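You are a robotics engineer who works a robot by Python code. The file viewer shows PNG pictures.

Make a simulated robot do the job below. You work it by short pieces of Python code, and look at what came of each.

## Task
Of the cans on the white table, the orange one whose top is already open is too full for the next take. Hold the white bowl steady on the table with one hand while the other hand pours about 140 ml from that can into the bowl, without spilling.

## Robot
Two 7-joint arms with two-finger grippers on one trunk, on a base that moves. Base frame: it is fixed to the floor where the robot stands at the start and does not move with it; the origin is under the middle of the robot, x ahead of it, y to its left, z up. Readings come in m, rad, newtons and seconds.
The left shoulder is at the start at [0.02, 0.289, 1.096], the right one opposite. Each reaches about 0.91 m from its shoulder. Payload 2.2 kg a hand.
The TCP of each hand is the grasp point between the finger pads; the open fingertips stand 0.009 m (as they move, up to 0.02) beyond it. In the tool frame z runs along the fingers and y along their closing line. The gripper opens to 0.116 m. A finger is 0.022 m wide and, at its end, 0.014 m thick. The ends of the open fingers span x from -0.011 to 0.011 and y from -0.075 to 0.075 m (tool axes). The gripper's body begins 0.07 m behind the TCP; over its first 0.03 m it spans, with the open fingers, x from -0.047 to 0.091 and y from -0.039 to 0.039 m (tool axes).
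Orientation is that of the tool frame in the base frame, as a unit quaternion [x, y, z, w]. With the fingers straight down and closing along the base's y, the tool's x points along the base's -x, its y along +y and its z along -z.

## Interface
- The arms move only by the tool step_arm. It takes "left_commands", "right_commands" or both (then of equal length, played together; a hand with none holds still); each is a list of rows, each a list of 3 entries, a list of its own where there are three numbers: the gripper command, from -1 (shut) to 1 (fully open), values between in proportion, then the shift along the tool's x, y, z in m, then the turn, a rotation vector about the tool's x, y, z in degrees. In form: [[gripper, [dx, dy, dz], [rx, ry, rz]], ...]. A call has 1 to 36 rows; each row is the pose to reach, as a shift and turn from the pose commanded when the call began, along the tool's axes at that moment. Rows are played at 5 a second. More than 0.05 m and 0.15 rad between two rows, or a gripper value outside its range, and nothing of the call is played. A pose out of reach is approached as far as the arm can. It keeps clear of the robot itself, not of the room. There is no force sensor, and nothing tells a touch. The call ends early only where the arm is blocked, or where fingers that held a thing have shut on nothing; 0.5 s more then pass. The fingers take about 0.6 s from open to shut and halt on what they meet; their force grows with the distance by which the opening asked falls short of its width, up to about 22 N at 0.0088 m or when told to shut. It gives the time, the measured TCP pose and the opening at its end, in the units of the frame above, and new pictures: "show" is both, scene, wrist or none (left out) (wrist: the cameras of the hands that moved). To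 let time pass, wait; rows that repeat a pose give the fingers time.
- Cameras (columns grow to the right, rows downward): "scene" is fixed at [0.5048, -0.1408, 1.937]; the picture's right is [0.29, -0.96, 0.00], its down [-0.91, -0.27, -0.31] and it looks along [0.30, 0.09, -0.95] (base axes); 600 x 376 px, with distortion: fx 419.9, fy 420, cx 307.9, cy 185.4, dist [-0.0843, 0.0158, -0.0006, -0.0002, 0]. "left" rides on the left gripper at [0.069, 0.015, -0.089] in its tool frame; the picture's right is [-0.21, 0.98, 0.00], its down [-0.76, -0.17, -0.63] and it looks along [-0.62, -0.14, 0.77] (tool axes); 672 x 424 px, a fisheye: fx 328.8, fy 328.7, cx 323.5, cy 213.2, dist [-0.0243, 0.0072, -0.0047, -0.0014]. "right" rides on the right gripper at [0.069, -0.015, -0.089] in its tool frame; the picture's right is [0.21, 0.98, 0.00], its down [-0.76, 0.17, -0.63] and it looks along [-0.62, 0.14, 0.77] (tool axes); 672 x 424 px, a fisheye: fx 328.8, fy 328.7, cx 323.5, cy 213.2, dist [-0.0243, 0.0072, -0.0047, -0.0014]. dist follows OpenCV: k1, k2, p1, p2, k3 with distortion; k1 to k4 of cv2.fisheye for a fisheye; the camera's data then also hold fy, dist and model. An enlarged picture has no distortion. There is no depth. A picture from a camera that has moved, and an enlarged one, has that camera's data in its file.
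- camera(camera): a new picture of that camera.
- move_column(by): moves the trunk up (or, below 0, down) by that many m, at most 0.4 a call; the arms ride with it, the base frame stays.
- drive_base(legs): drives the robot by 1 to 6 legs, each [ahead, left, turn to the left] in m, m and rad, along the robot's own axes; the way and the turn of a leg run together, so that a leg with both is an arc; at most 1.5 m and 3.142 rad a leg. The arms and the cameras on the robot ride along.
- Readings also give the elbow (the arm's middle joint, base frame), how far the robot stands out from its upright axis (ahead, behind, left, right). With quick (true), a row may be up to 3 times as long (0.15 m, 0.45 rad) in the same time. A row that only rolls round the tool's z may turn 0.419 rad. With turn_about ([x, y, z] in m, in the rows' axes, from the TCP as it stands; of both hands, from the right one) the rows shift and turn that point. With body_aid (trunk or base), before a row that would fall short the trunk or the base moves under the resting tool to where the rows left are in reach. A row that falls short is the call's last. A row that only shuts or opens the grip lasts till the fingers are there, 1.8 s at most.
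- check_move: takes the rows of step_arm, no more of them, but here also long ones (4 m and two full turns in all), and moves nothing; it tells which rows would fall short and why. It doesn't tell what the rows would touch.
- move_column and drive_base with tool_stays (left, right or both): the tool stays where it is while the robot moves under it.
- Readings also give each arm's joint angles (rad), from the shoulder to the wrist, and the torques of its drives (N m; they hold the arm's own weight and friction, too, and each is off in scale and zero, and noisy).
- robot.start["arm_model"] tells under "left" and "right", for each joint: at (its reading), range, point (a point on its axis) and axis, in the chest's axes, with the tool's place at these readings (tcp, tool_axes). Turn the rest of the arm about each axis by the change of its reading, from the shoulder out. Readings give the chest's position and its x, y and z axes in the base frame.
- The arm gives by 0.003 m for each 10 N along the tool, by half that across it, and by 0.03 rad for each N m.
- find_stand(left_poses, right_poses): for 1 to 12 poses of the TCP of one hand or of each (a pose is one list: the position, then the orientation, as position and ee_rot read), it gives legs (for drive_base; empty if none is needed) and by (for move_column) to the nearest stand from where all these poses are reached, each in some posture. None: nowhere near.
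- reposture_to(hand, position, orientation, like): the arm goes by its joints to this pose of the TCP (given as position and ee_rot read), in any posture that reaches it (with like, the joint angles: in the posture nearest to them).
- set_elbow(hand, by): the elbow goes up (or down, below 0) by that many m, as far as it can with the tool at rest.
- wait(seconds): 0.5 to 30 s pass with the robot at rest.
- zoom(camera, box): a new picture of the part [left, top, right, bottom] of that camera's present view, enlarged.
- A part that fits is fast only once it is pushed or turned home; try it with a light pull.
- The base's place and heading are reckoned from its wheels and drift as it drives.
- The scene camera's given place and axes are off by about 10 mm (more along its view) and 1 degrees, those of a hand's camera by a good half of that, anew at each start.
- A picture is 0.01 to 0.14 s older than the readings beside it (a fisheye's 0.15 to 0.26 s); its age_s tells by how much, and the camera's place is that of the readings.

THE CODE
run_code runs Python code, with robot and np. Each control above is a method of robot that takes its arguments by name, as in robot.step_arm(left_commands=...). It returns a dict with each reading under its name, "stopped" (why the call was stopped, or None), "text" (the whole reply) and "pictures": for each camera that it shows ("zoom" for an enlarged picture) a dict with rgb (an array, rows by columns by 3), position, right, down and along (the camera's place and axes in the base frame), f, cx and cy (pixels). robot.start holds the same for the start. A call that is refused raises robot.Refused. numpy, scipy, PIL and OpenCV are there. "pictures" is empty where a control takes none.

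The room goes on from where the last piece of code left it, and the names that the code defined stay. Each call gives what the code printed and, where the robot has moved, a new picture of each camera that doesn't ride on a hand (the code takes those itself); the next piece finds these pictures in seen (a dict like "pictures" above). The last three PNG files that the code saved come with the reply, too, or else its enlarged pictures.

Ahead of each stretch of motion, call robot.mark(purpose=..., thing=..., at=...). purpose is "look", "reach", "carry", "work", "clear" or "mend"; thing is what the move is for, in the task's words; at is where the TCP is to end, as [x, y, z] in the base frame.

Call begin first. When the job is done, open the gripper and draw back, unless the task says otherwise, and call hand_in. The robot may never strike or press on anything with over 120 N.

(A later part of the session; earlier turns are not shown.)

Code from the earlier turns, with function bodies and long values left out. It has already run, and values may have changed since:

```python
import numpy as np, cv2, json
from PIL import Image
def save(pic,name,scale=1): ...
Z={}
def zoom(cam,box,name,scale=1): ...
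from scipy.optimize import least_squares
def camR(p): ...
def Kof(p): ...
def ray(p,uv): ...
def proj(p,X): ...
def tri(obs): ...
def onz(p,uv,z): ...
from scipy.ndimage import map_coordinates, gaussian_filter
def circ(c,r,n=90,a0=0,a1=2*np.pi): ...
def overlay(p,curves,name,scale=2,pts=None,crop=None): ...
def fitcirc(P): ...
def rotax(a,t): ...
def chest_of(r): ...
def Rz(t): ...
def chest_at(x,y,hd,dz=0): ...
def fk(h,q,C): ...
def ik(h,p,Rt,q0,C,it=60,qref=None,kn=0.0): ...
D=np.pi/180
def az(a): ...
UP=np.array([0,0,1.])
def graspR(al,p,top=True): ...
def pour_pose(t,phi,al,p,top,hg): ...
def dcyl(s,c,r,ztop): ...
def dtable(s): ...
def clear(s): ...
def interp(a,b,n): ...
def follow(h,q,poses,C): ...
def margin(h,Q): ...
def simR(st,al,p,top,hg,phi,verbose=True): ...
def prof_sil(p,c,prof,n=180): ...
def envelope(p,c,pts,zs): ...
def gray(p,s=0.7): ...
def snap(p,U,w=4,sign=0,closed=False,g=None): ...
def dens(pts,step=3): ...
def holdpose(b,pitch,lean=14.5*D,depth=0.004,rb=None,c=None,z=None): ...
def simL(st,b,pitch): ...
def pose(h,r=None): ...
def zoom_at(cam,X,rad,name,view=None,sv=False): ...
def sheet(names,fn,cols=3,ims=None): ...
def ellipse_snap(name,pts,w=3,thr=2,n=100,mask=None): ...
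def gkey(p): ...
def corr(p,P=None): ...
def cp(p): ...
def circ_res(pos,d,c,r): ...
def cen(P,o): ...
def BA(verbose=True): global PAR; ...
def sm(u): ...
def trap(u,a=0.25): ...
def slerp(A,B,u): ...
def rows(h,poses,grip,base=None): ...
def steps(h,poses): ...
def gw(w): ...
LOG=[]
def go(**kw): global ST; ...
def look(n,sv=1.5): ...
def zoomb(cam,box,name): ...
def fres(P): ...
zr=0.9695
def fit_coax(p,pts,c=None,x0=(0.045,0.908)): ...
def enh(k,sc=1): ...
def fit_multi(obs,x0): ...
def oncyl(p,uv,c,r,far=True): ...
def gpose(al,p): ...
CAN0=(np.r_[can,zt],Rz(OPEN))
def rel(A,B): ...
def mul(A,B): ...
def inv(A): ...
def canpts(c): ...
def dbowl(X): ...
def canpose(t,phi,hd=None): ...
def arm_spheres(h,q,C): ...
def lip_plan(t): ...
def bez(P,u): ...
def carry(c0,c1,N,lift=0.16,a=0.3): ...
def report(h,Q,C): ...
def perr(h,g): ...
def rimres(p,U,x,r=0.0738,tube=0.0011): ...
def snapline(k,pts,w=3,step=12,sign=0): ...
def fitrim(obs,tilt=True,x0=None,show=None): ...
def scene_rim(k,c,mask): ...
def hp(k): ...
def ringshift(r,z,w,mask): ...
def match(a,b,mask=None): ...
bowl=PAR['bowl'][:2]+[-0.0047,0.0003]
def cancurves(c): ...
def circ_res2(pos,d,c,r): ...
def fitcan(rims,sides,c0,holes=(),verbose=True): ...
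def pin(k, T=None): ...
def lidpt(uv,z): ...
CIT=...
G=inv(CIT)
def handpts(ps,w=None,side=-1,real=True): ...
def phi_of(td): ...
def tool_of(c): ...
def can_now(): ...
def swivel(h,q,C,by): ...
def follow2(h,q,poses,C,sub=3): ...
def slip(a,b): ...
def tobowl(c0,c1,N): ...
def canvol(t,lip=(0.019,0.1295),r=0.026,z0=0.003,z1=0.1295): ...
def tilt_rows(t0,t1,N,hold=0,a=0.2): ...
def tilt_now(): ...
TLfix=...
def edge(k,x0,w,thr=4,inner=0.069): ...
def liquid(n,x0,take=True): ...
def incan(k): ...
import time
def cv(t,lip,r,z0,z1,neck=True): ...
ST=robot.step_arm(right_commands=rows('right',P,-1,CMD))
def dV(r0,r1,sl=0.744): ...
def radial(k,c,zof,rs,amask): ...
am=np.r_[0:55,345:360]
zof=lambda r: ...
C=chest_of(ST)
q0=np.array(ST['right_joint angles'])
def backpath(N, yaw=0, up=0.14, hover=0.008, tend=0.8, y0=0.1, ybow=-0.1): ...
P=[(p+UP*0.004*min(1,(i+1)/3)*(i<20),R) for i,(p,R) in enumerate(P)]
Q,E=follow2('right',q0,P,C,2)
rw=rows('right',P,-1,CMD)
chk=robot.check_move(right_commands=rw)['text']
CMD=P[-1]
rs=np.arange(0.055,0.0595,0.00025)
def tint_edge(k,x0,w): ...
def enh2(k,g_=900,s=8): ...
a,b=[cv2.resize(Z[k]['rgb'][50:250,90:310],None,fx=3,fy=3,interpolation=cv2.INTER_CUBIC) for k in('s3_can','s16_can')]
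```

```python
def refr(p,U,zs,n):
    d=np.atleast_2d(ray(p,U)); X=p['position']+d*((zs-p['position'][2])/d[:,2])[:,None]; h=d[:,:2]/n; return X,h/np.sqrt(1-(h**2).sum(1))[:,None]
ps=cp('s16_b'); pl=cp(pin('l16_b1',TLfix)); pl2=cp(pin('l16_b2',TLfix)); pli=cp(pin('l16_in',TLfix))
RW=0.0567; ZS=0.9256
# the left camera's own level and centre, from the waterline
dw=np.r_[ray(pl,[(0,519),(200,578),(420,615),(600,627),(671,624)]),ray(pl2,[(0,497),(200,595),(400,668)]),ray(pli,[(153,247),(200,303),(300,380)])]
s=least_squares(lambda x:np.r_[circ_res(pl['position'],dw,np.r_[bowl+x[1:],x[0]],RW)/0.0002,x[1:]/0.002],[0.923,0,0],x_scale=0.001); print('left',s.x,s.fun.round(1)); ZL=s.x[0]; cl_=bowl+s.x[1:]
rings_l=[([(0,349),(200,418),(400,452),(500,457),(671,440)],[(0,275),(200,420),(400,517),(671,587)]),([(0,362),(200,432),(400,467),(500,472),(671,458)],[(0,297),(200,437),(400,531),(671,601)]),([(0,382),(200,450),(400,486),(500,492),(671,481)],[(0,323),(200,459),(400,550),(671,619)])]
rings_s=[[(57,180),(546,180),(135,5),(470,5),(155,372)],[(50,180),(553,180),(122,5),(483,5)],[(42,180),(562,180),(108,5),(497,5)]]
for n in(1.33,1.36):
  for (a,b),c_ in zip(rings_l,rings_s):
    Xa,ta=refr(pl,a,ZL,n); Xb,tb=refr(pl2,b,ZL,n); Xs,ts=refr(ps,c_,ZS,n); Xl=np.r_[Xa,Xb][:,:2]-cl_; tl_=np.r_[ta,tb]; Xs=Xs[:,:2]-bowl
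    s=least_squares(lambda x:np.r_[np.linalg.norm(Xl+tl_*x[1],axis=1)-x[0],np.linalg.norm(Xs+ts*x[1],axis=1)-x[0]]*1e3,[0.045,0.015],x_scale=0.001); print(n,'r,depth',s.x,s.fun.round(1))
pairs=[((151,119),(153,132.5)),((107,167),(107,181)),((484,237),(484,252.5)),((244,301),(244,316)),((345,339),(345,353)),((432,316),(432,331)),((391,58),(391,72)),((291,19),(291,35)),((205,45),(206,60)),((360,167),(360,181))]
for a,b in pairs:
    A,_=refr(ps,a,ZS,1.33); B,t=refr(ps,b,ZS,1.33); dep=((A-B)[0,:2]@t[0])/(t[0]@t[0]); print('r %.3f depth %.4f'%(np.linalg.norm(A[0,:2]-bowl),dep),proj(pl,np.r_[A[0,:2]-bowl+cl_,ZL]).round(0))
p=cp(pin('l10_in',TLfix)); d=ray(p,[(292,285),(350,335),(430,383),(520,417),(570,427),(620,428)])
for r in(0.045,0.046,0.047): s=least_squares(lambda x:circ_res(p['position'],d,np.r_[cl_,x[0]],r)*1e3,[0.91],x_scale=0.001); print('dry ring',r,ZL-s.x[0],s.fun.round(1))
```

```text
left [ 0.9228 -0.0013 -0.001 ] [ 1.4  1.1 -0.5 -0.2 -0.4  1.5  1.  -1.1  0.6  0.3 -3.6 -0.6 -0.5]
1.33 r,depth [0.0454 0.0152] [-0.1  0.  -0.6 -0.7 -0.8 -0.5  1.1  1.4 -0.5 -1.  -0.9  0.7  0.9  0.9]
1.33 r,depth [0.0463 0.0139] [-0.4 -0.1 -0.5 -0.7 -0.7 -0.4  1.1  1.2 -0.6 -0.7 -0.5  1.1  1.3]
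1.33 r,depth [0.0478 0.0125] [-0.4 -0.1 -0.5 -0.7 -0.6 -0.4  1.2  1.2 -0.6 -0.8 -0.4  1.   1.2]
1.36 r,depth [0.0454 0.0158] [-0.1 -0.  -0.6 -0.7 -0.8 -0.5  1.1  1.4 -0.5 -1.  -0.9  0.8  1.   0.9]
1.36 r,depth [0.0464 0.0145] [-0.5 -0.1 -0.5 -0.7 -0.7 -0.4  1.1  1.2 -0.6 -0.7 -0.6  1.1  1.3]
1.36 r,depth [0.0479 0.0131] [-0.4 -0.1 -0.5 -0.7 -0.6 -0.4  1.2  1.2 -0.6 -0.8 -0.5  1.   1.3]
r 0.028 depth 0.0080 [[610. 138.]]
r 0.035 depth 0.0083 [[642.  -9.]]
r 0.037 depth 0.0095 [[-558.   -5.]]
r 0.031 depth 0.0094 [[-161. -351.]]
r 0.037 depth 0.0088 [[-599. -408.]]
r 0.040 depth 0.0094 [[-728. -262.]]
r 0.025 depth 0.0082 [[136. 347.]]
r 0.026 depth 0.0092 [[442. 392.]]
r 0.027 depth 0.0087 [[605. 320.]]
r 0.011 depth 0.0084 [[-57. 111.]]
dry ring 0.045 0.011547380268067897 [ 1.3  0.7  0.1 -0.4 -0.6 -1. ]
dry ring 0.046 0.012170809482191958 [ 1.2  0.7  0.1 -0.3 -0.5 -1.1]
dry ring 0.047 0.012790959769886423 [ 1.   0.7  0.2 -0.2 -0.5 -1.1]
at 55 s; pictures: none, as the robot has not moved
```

```python
C=chest_of(ST); Pb=backpath(24,0,0.145,y0=0.0)
Pb=[(p+UP*0.004*(i<20),R) for i,(p,R) in enumerate(Pb)]
Pf=Pb[8:-1][::-1]
for i,t in enumerate((35,40.5,46,51.5,57,62,66.5,70.5,74,76.5,78.2,79)):
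    p,R=tool_of(canpose(t*D,phi_of(t))); Pf.append((p+UP*0.004*max(0,1-i/9),R))
Q,E=follow2('right',np.array(ST['right_joint angles']),Pf,C,2); db=min(dbowl(np.r_[canpts(mul(p,CIT)),handpts(p)[:,:3]]) for p in Pf)
print(len(Pf),E.max(),report('right',Q,C),Q[-1],db,steps('right',Pf))
rw=rows('right',Pf,-1,CMD); chk=robot.check_move(right_commands=rw)['text']; print(chk)
assert 'every row' in chk and min(report('right',Q,C).values())>0.03 and db>0.007 and Q[-1][1]>-0.3
robot.mark(purpose='mend',thing='the open orange can, to top up the white bowl',at=Pf[-1][0].round(3).tolist())
go(right_commands=rw); CMD=Pf[-1]; print(perr('right',CMD),tilt_now())
zoomb('scene',[278,100,338,162],'s17_bowl'); zoomb('left',[70,70,270,190],'l17_in'); zoomb('right',[0,0,200,200],'r17_in'); zoomb('right',[215,40,520,410],'r17_can')
sheet(['s17_bowl','l17_in','r17_in','r17_can'],'a29.png',2)
```

```text
36 0.00017524457563302708 {'blue1': 0.064, 'blue2': 0.047, 'or2': 0.088, 'table': 0.036, 'glass': 0.162, 'cube': 0.084} [ 2.0118 -0.1882  0.2733  1.1408  0.3836  0.2829  1.2735] 0.009674230929170914 (np.float64(0.034), 0.096)
every row is in reach
t: 62.8
left_position: [0.9339, 0.0688, 0.9631]
left_ee_rot: [-0.081, 0.961, -0.107, 0.244]
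left_width: 0.0044
left_joint angles: [1.997, -0.227, 0.105, 0.951, 0.155, -0.499, 0.232]
left_joint torques: [26.11, 1.99, 0.57, -7.89, -0.3, 0.4, 0.08]
left_elbow: [0.5286, 0.1601, 1.2922]
right_position: [0.9819, -0.0731, 1.0192]
right_ee_rot: [0.565, 0.63, 0.462, 0.266]
right_width: 0.0357
right_joint angles: [2.035, -0.173, 0.293, 1.183, 0.382, 0.309, 1.26]
right_joint torques: [27.52, 3.48, 2.02, -8.13, -0.36, 1.26, -0.18]
right_elbow: [0.5532, -0.26, 1.3062]
right joints allow a turn about the tool's z of: [3.84, -1.047]
trunk travel left (down, up): [-0.318, 0.172]
robot x, y, heading: [0.1861, -0.0656, 0.066]
stands out: [0.823, 0.31, 0.357, 0.355]
chest position: [0.1939, -0.0664, 1.1727]
chest axes: [[0.9977, 0.068, -0.0058], [-0.068, 0.9977, 0.0003], [0.0058, 0.0001, 1.0]]
(array([-0.0006, -0.0004,  0.0004]), array([-0.13, -0.15, -0.04])) 79.16068728814889
at 63 s; pictures: scene, a29.png
```

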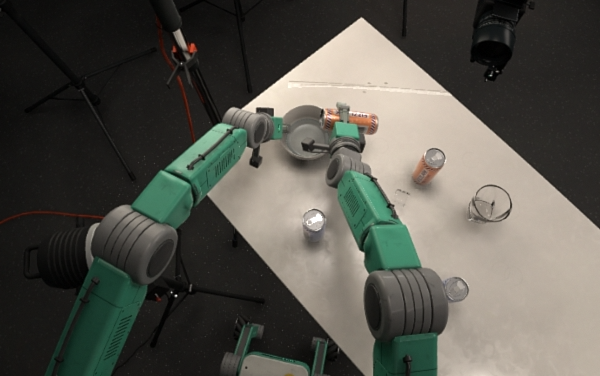

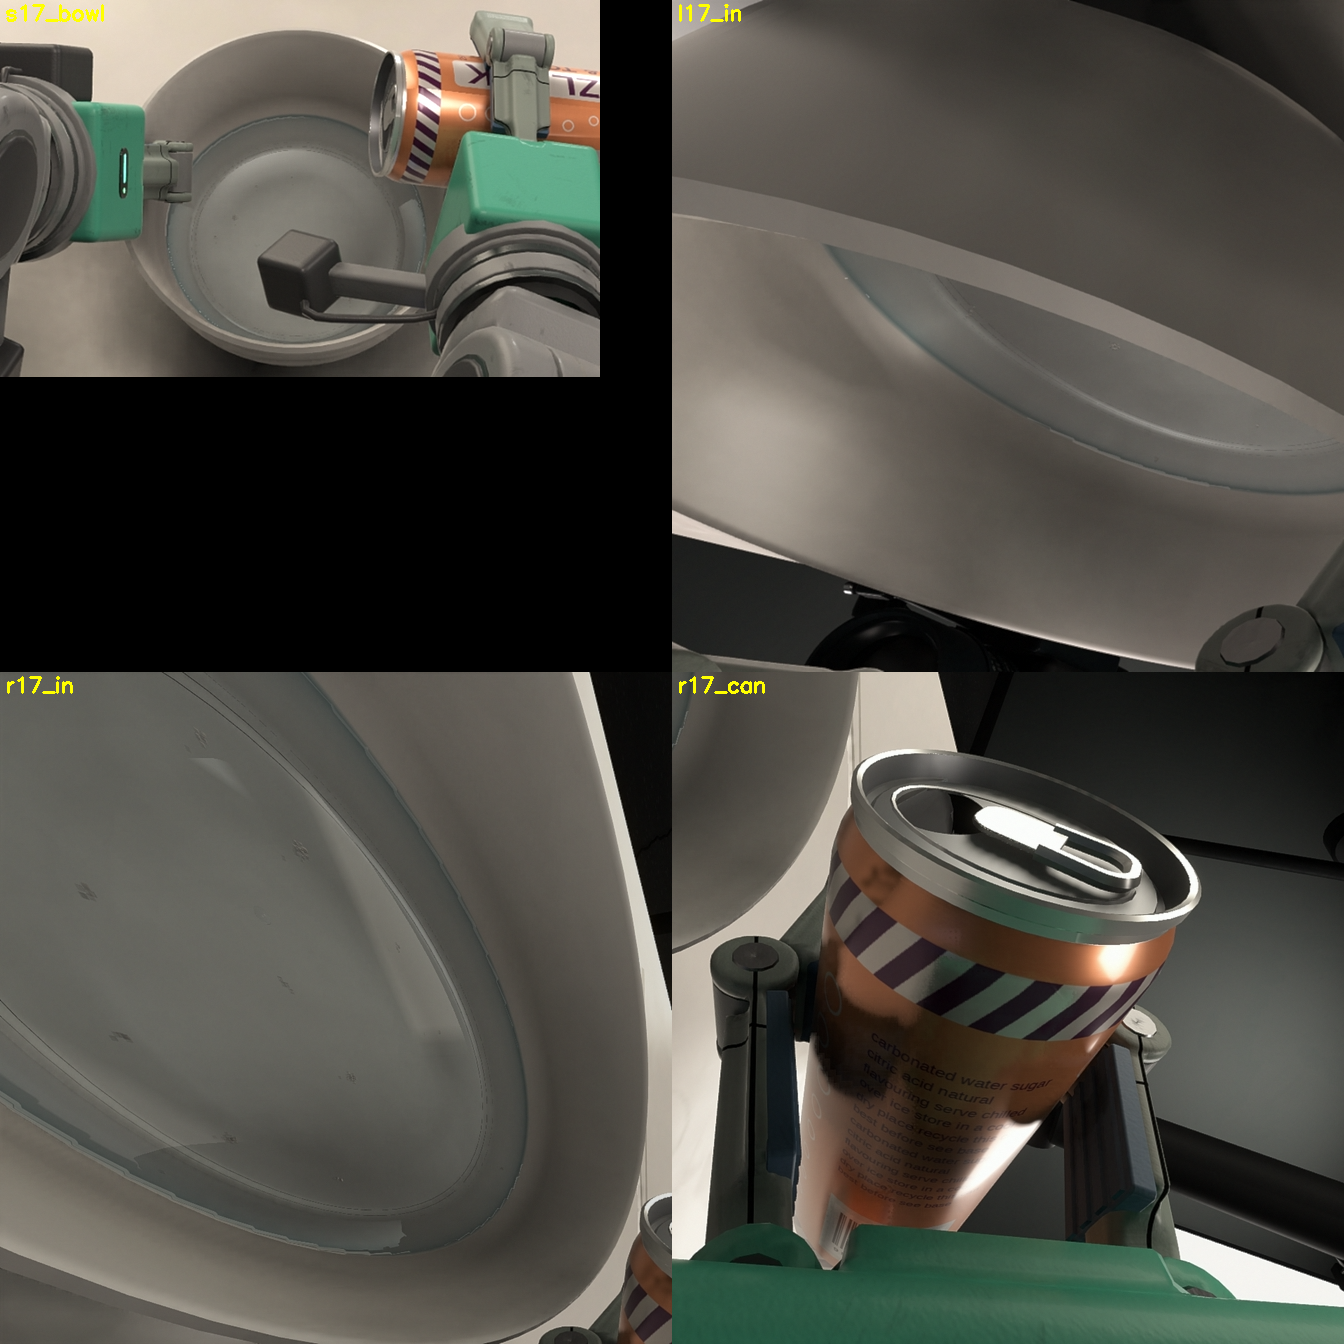

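```python
P=tilt_rows(79,83.1,6,0)
robot.mark(purpose='work',thing='pour from the open orange can into the white bowl',at=P[-1][0].round(3).tolist())
ST=robot.step_arm(right_commands=rows('right',P,-1,CMD)); LOG.append(ST); CMD=P[-1]
zoomb('scene',[278,100,338,162],'s18a')
print(ST['t'],ST['stopped'],ST['right_width'],ST['left_width'],ST['right_joint angles'],perr('right',CMD),tilt_now())
time.sleep(2.3)
zoomb('scene',[278,100,338,162],'s18_bowl'); zoomb('left',[70,70,270,190],'l18_in'); zoomb('right',[215,40,520,410],'r18_can')
def wl(k,r0=0.0577):
    p,V=tint_edge(k,(r0,zof(r0)),6); d=ray(p,V)
    s=least_squares(lambda x:circ_res(p['position'],d,np.r_[bowl+[0,x[2]],x[1]],x[0])*1e3,[r0,0.926,0],x_scale=0.001,loss='cauchy',f_scale=0.2); print(k,s.x.round(5).tolist(),len(V),'ml %.0f'%(127+dV(0.0566,s.x[0])))
for k in('s17_bowl','s18a','s18_bowl'): wl(k)
sheet(['s18a','s18_bowl','l18_in','r18_can'],'a30.png',2)
```

```text
64.4 None 0.0357 0.0044 [2.046, -0.225, 0.227, 1.178, 0.428, 0.297, 1.234] (array([-0.0001, -0.0002,  0.0007]), array([-0.12,  0.2 , -0.15])) 83.16546970927908
s17_bowl [0.05668, 0.92555, 0.00052] 132 ml 128
s18a [0.05843, 0.92762, 0.00054] 127 ml 153
s18_bowl [0.05899, 0.92843, 0.00066] 114 ml 161
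at 65 s; pictures: scene, a30.png
```

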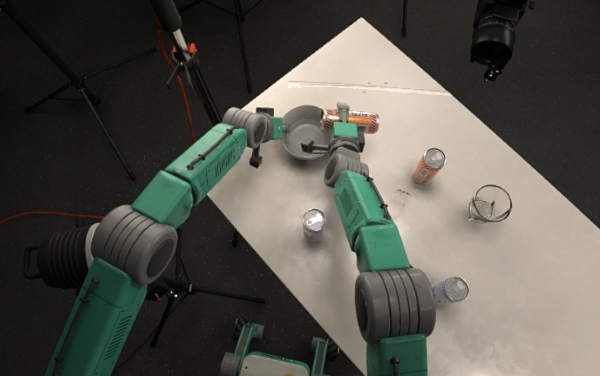

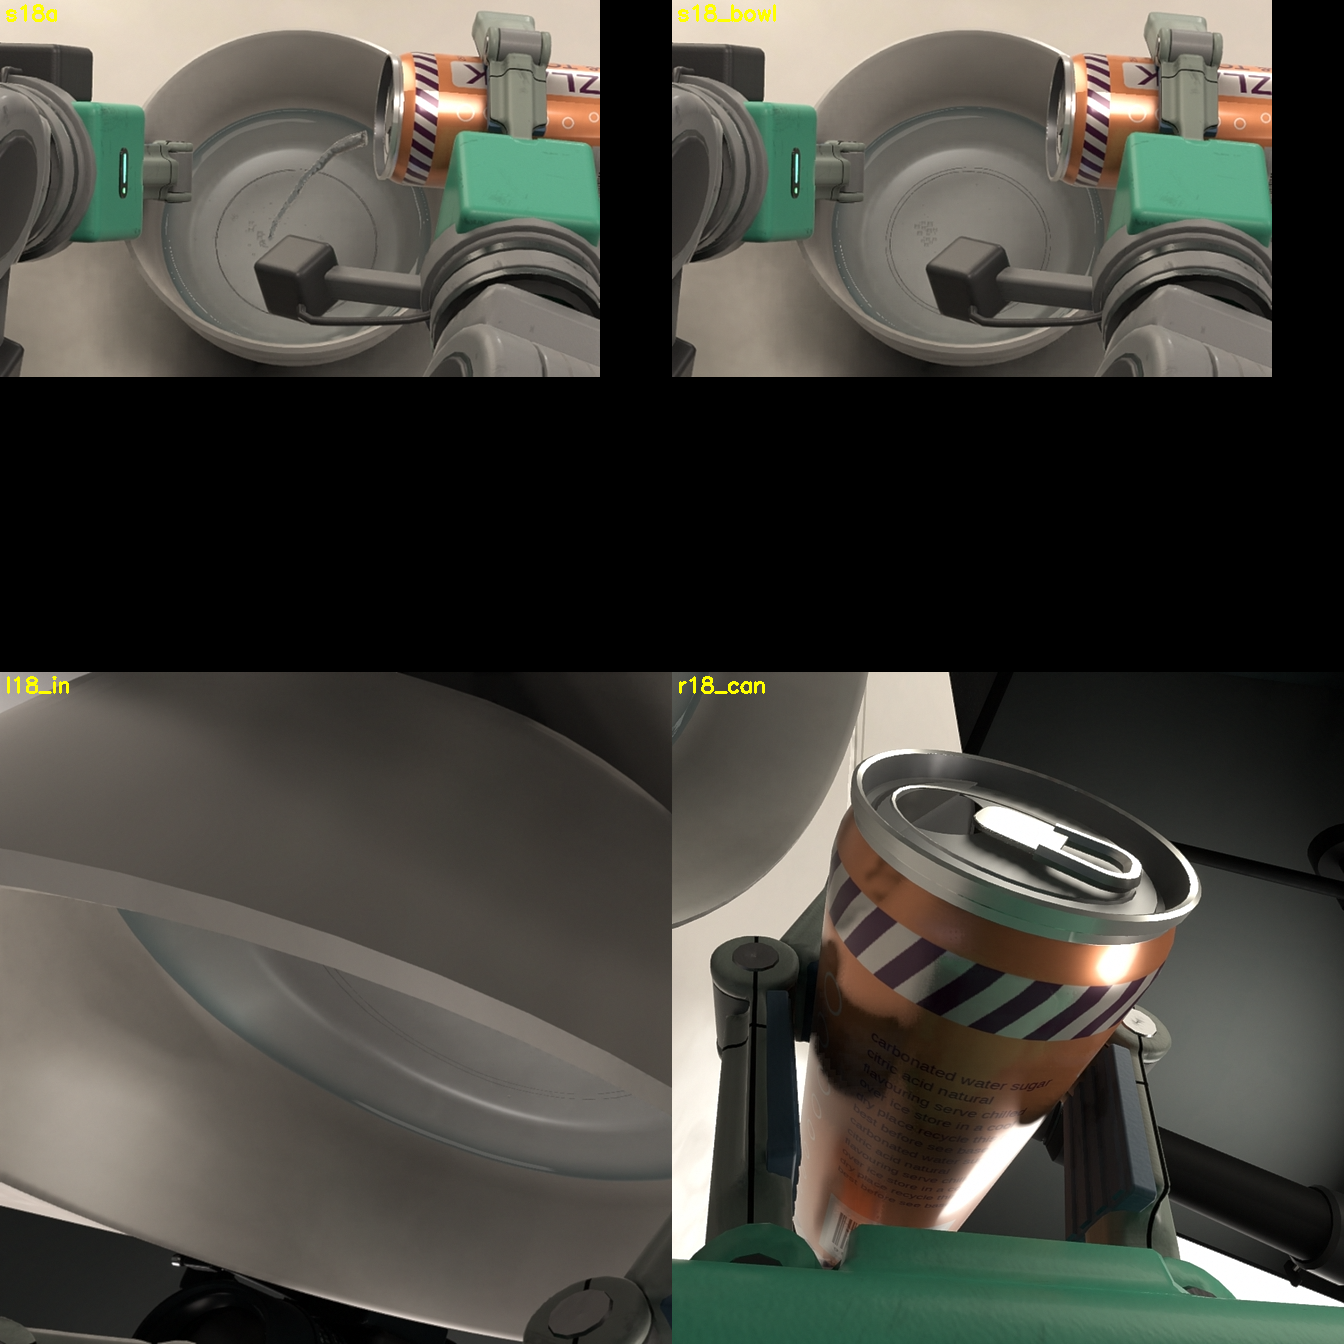

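```python
C=chest_of(ST); P=backpath(27,0,0.145,hover=-0.001,y0=0.0)
P[:3]=[tool_of(canpose(t*D,phi_of(t))) for t in(80.3,74.6,67.3)]
P=[(p+UP*0.004*min(1,(i+1)/3)*(i<20),R) for i,(p,R) in enumerate(P)]
def fixlean(ps,f):
    c=mul(ps,CIT); return mul((c[0],rotax(np.array([1.,0,0]),-1.1*D*f)@c[1]),G)
P=[fixlean(ps,sm((i-18)/10)) for i,ps in enumerate(P)]
Q,E=follow2('right',np.array(ST['right_joint angles']),P,C,2); print(report('right',Q,C),Q[-1],steps('right',P),np.array([mul(p,CIT)[0] for p in P[-7:]]))
rw=rows('right',P,-1,CMD); chk=robot.check_move(right_commands=rw)['text']; print(chk)
assert 'every row' in chk and min(report('right',Q,C).values())>0.025
robot.mark(purpose='carry',thing='the open orange can, back to its place',at=P[-1][0].round(3).tolist())
go(right_commands=rw); CMD=P[-1]; print(perr('right',CMD))
zoomb('right',[215,40,520,410],'r19_can'); zoomb('scene',[330,282,410,345],'s19_can'); zoomb('scene',[278,100,338,162],'s19_bowl'); zoomb('scene',[285,95,425,225],'s19_tab')
wl('s19_bowl')
a,b=[gray(Z[k],0.5).astype(np.uint8) for k in('r16_can','r19_can')]
sheet(['r19_can','s19_can','s19_bowl','s19_tab'],'a31.png',2,[np.dstack([a,b,b]),overlay(cp('s19_can'),cancurves(CAN0),None,1),Z['s19_bowl']['rgb'],Z['s19_tab']['rgb']])
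```

```text
{'blue1': 0.064, 'blue2': 0.045, 'or2': 0.089, 'table': 0.03, 'glass': 0.162, 'cube': 0.084} [ 0.663   1.2285  1.9606  2.307  -0.0699 -0.2721  1.0859] (np.float64(0.03), 0.128) [[ 0.5636 -0.2151  0.9681]
 [ 0.5568 -0.2153  0.9441]
 [ 0.5541 -0.2153  0.9247]
 [ 0.5533 -0.2153  0.9114]
 [ 0.5532 -0.2153  0.9039]
 [ 0.5531 -0.2153  0.9009]
 [ 0.5531 -0.2153  0.9005]]
every row is in reach
t: 73.3
left_position: [0.9337, 0.0683, 0.9631]
left_ee_rot: [-0.081, 0.961, -0.106, 0.243]
left_width: 0.0044
left_joint angles: [1.99, -0.223, 0.105, 0.942, 0.155, -0.504, 0.23]
left_joint torques: [26.72, 0.6, 1.61, -7.87, -0.14, 0.54, 0.04]
left_elbow: [0.5313, 0.1606, 1.2893]
right_position: [0.5592, -0.1902, 0.9867]
right_ee_rot: [0.558, 0.456, 0.537, -0.44]
right_width: 0.0357
right_joint angles: [0.665, 1.227, 1.962, 2.316, -0.091, -0.258, 1.105]
right_joint torques: [11.2, 8.5, 7.0, 4.88, 0.25, -0.38, -0.11]
right_elbow: [0.3509, -0.6797, 1.0632]
right joints allow a turn about the tool's z of: [3.142, -4.887]
trunk travel left (down, up): [-0.318, 0.172]
robot x, y, heading: [0.1861, -0.0656, 0.066]
stands out: [0.775, 0.31, 0.355, 0.698]
chest position: [0.1921, -0.0697, 1.1731]
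chest axes: [[0.9977, 0.068, -0.0041], [-0.068, 0.9977, 0.0024], [0.0043, -0.0021, 1.0]]
(array([ 0.001 , -0.001 ,  0.0001]), array([-0.2 , -0.01, -0.12]))
s19_bowl [0.05768, 0.92704, 0.00017] 149 ml 142
at 73 s; pictures: scene, a31.png
```

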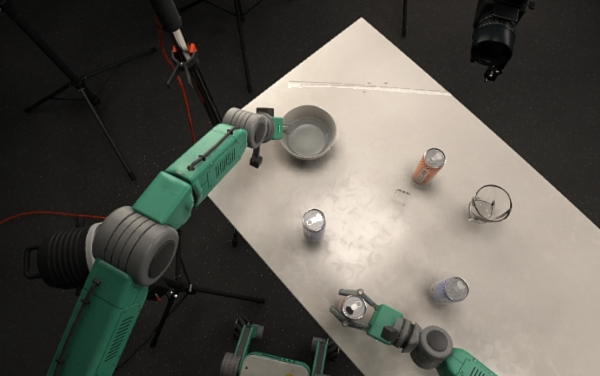

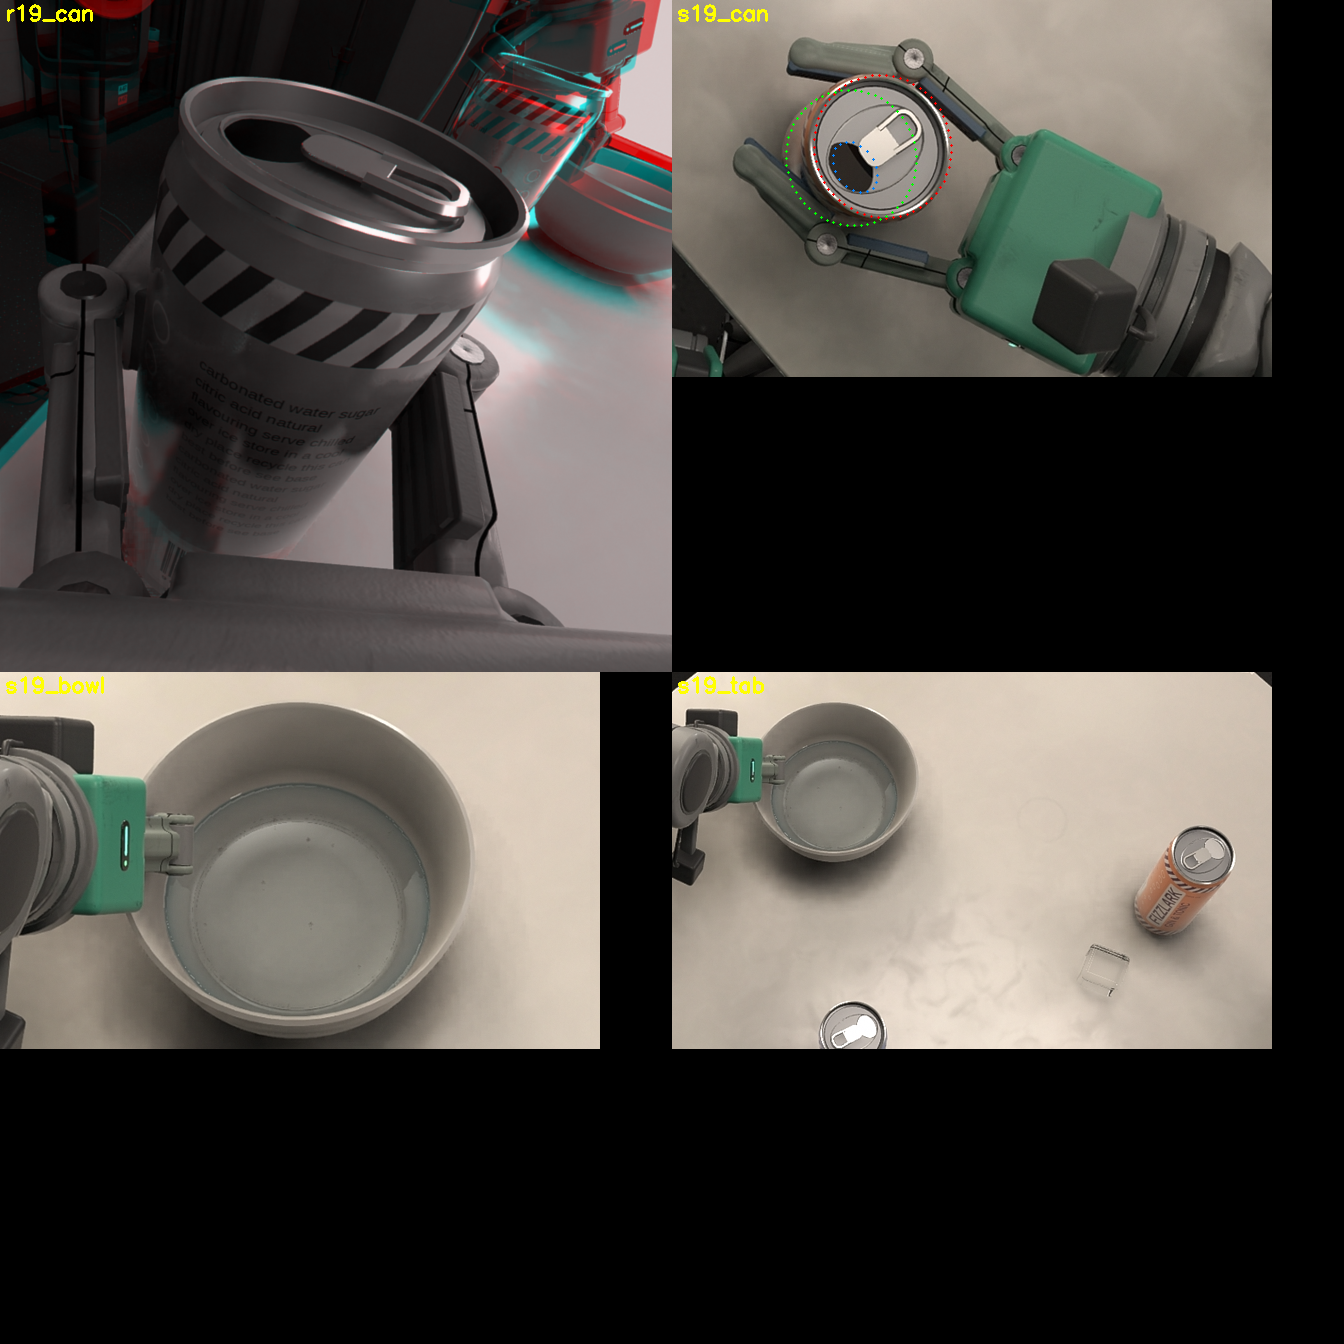

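```python
C=chest_of(ST); aR=pose('right'); aL=pose('left'); N=11
PR=[aR]*5; PL=[aL]*5; gr=[gw(w) for w in(0.034,0.045,0.065,0.085,0.095)]; gl=[gw(w) for w in(0.014,0.022,0.03,0.036,0.04)]
for u in np.linspace(0,1,N+1)[1:]:
    s=trap(u,0.35)
    PR.append((bez([aR[0],aR[0]-aR[1][:,2]*0.045+UP*0.035,aR[0]-aR[1][:,2]*0.07+UP*0.17+np.array([0.025,0,0])],s),aR[1]))
    PL.append((bez([aL[0],aL[0]-aL[1][:,2]*0.08,aL[0]-aL[1][:,2]*0.17+np.array([-0.03,0,0])],s),aL[1]))
    gr.append(min(1,gw(0.095+0.04*u))); gl.append(gw(0.04)+(1-gw(0.04))*sm((u-0.45)/0.55))
gl=np.clip(gl,-1,1)
Q,E=follow2('right',np.array(ST['right_joint angles']),PR,C,2); print(E.max(),report('right',Q,C),Q[-1],margin('right',Q).min())
QL,EL=follow2('left',np.array(ST['left_joint angles']),PL,C,2); print(EL.max(),QL[-1],fk('left',QL[-1],C)[2][3])
kw=dict(right_commands=rows('right',PR,gr),left_commands=rows('left',PL,gl)); chk=robot.check_move(**kw)['text']; print(chk)
assert 'every row' in chk and min(report('right',Q,C).values())>0.02
robot.mark(purpose='clear',thing='the open orange can (right hand) and the white bowl (left hand)',at=PR[-1][0].round(3).tolist())
go(**kw)
look(20,0); zoomb('scene',[330,282,410,345],'s20_can'); zoomb('scene',[278,100,338,162],'s20_bowl'); wl('s20_bowl')
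sheet(['l20','r20','s20_can','s20_bowl'],'a32.png',2,[Z['l20']['rgb'],Z['r20']['rgb'],overlay(cp('s20_can'),cancurves(CAN0),None,1),Z['s20_bowl']['rgb']])
z=zoomb('scene',[150,0,600,376],'s20_all'); save(z,'final_all.png',2)
```

```text
0.00016747302029991123 {'blue1': 0.119, 'blue2': 0.052, 'or2': 0.294, 'table': 0.031, 'glass': 0.277, 'cube': 0.236} [ 1.0503  1.5033  2.0867  2.3798 -0.1663 -0.4404  1.7072] 0.11903621830468891
0.00014779812552391704 [ 2.5134 -0.1325  0.1934  1.5176  0.176  -0.4584  0.1954] [0.4282 0.1802 1.448 ]
every row is in reach
t: 79.2
left_position: [0.821, 0.0972, 1.1113]
left_ee_rot: [-0.083, 0.961, -0.106, 0.241]
left_width: 0.1144
left_joint angles: [2.525, -0.129, 0.194, 1.524, 0.175, -0.466, 0.199]
left_joint torques: [20.79, 2.61, 0.79, -7.99, -0.21, 0.48, 0.12]
left_elbow: [0.4243, 0.1858, 1.4507]
right_position: [0.5697, -0.2587, 1.159]
right_ee_rot: [0.559, 0.454, 0.537, -0.44]
right_width: 0.1143
right_joint angles: [1.103, 1.517, 2.032, 2.393, -0.14, -0.435, 1.684]
right_joint torques: [9.74, 5.24, 8.08, 0.76, 0.53, 0.34, -0.1]
right_elbow: [0.299, -0.71, 1.1643]
left joints allow a turn about the tool's z of: [4.014, -1.222]
right joints allow a turn about the tool's z of: [1.396, -4.712]
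trunk travel left (down, up): [-0.318, 0.172]
robot x, y, heading: [0.186, -0.0656, 0.066]
stands out: [0.661, 0.311, 0.35, 0.725]
chest position: [0.1917, -0.0702, 1.1737]
chest axes: [[0.9977, 0.068, -0.0032], [-0.068, 0.9977, 0.0026], [0.0034, -0.0023, 1.0]]
s20_bowl [0.05762, 0.9271, 0.00011] 163 ml 141
at 79 s; pictures: scene, a32.png, final_all.png
```

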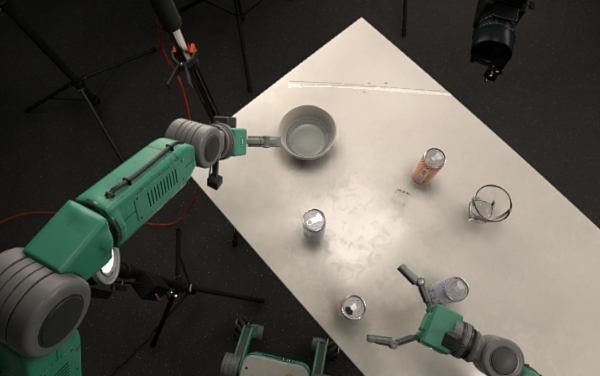

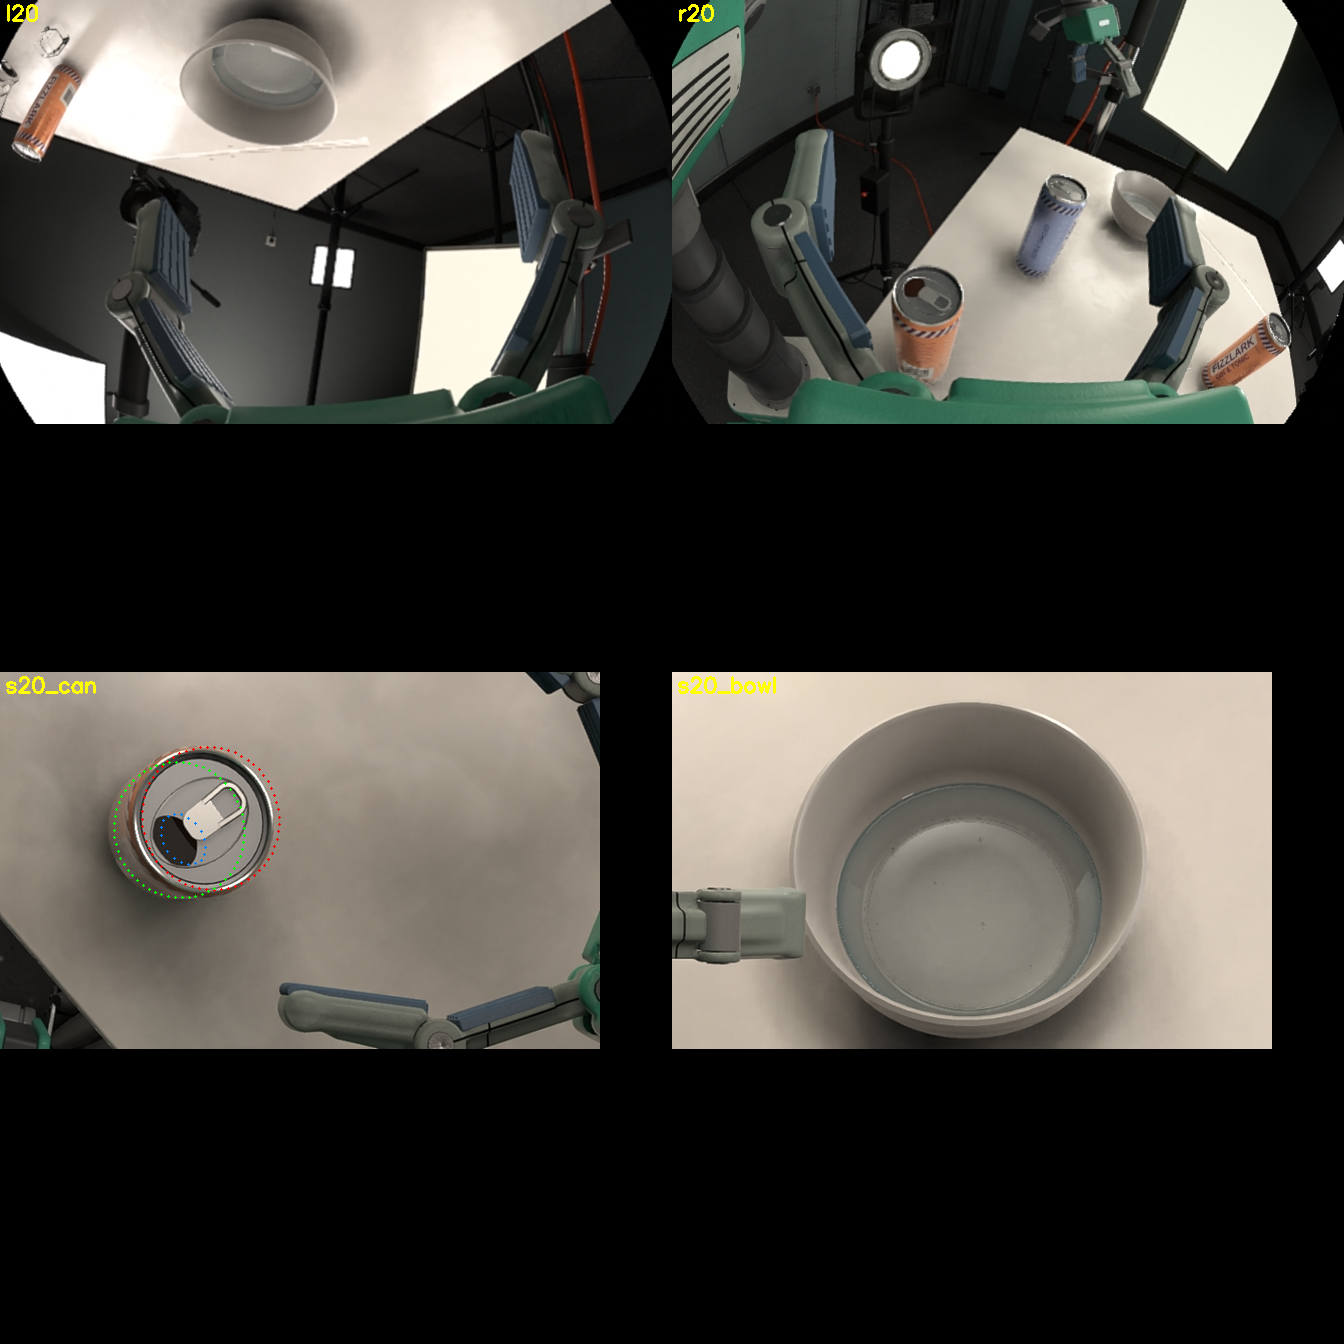

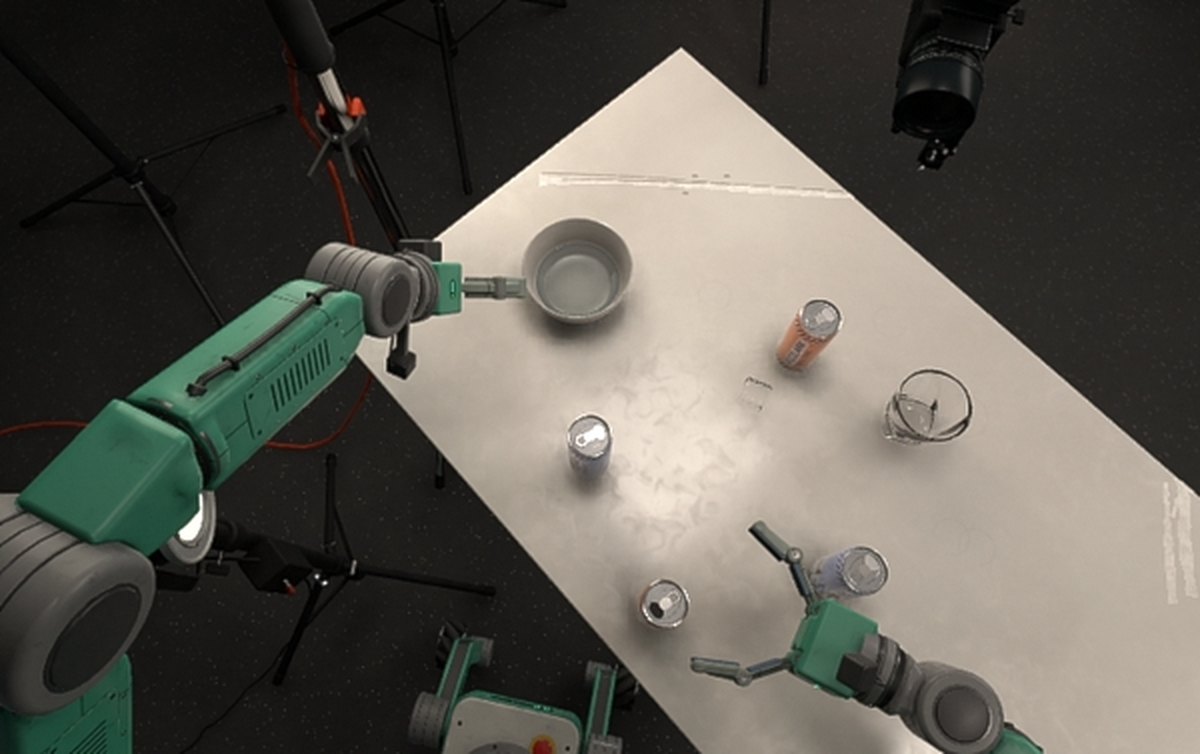

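Request:
hand_in()

```text
Handed in.
```

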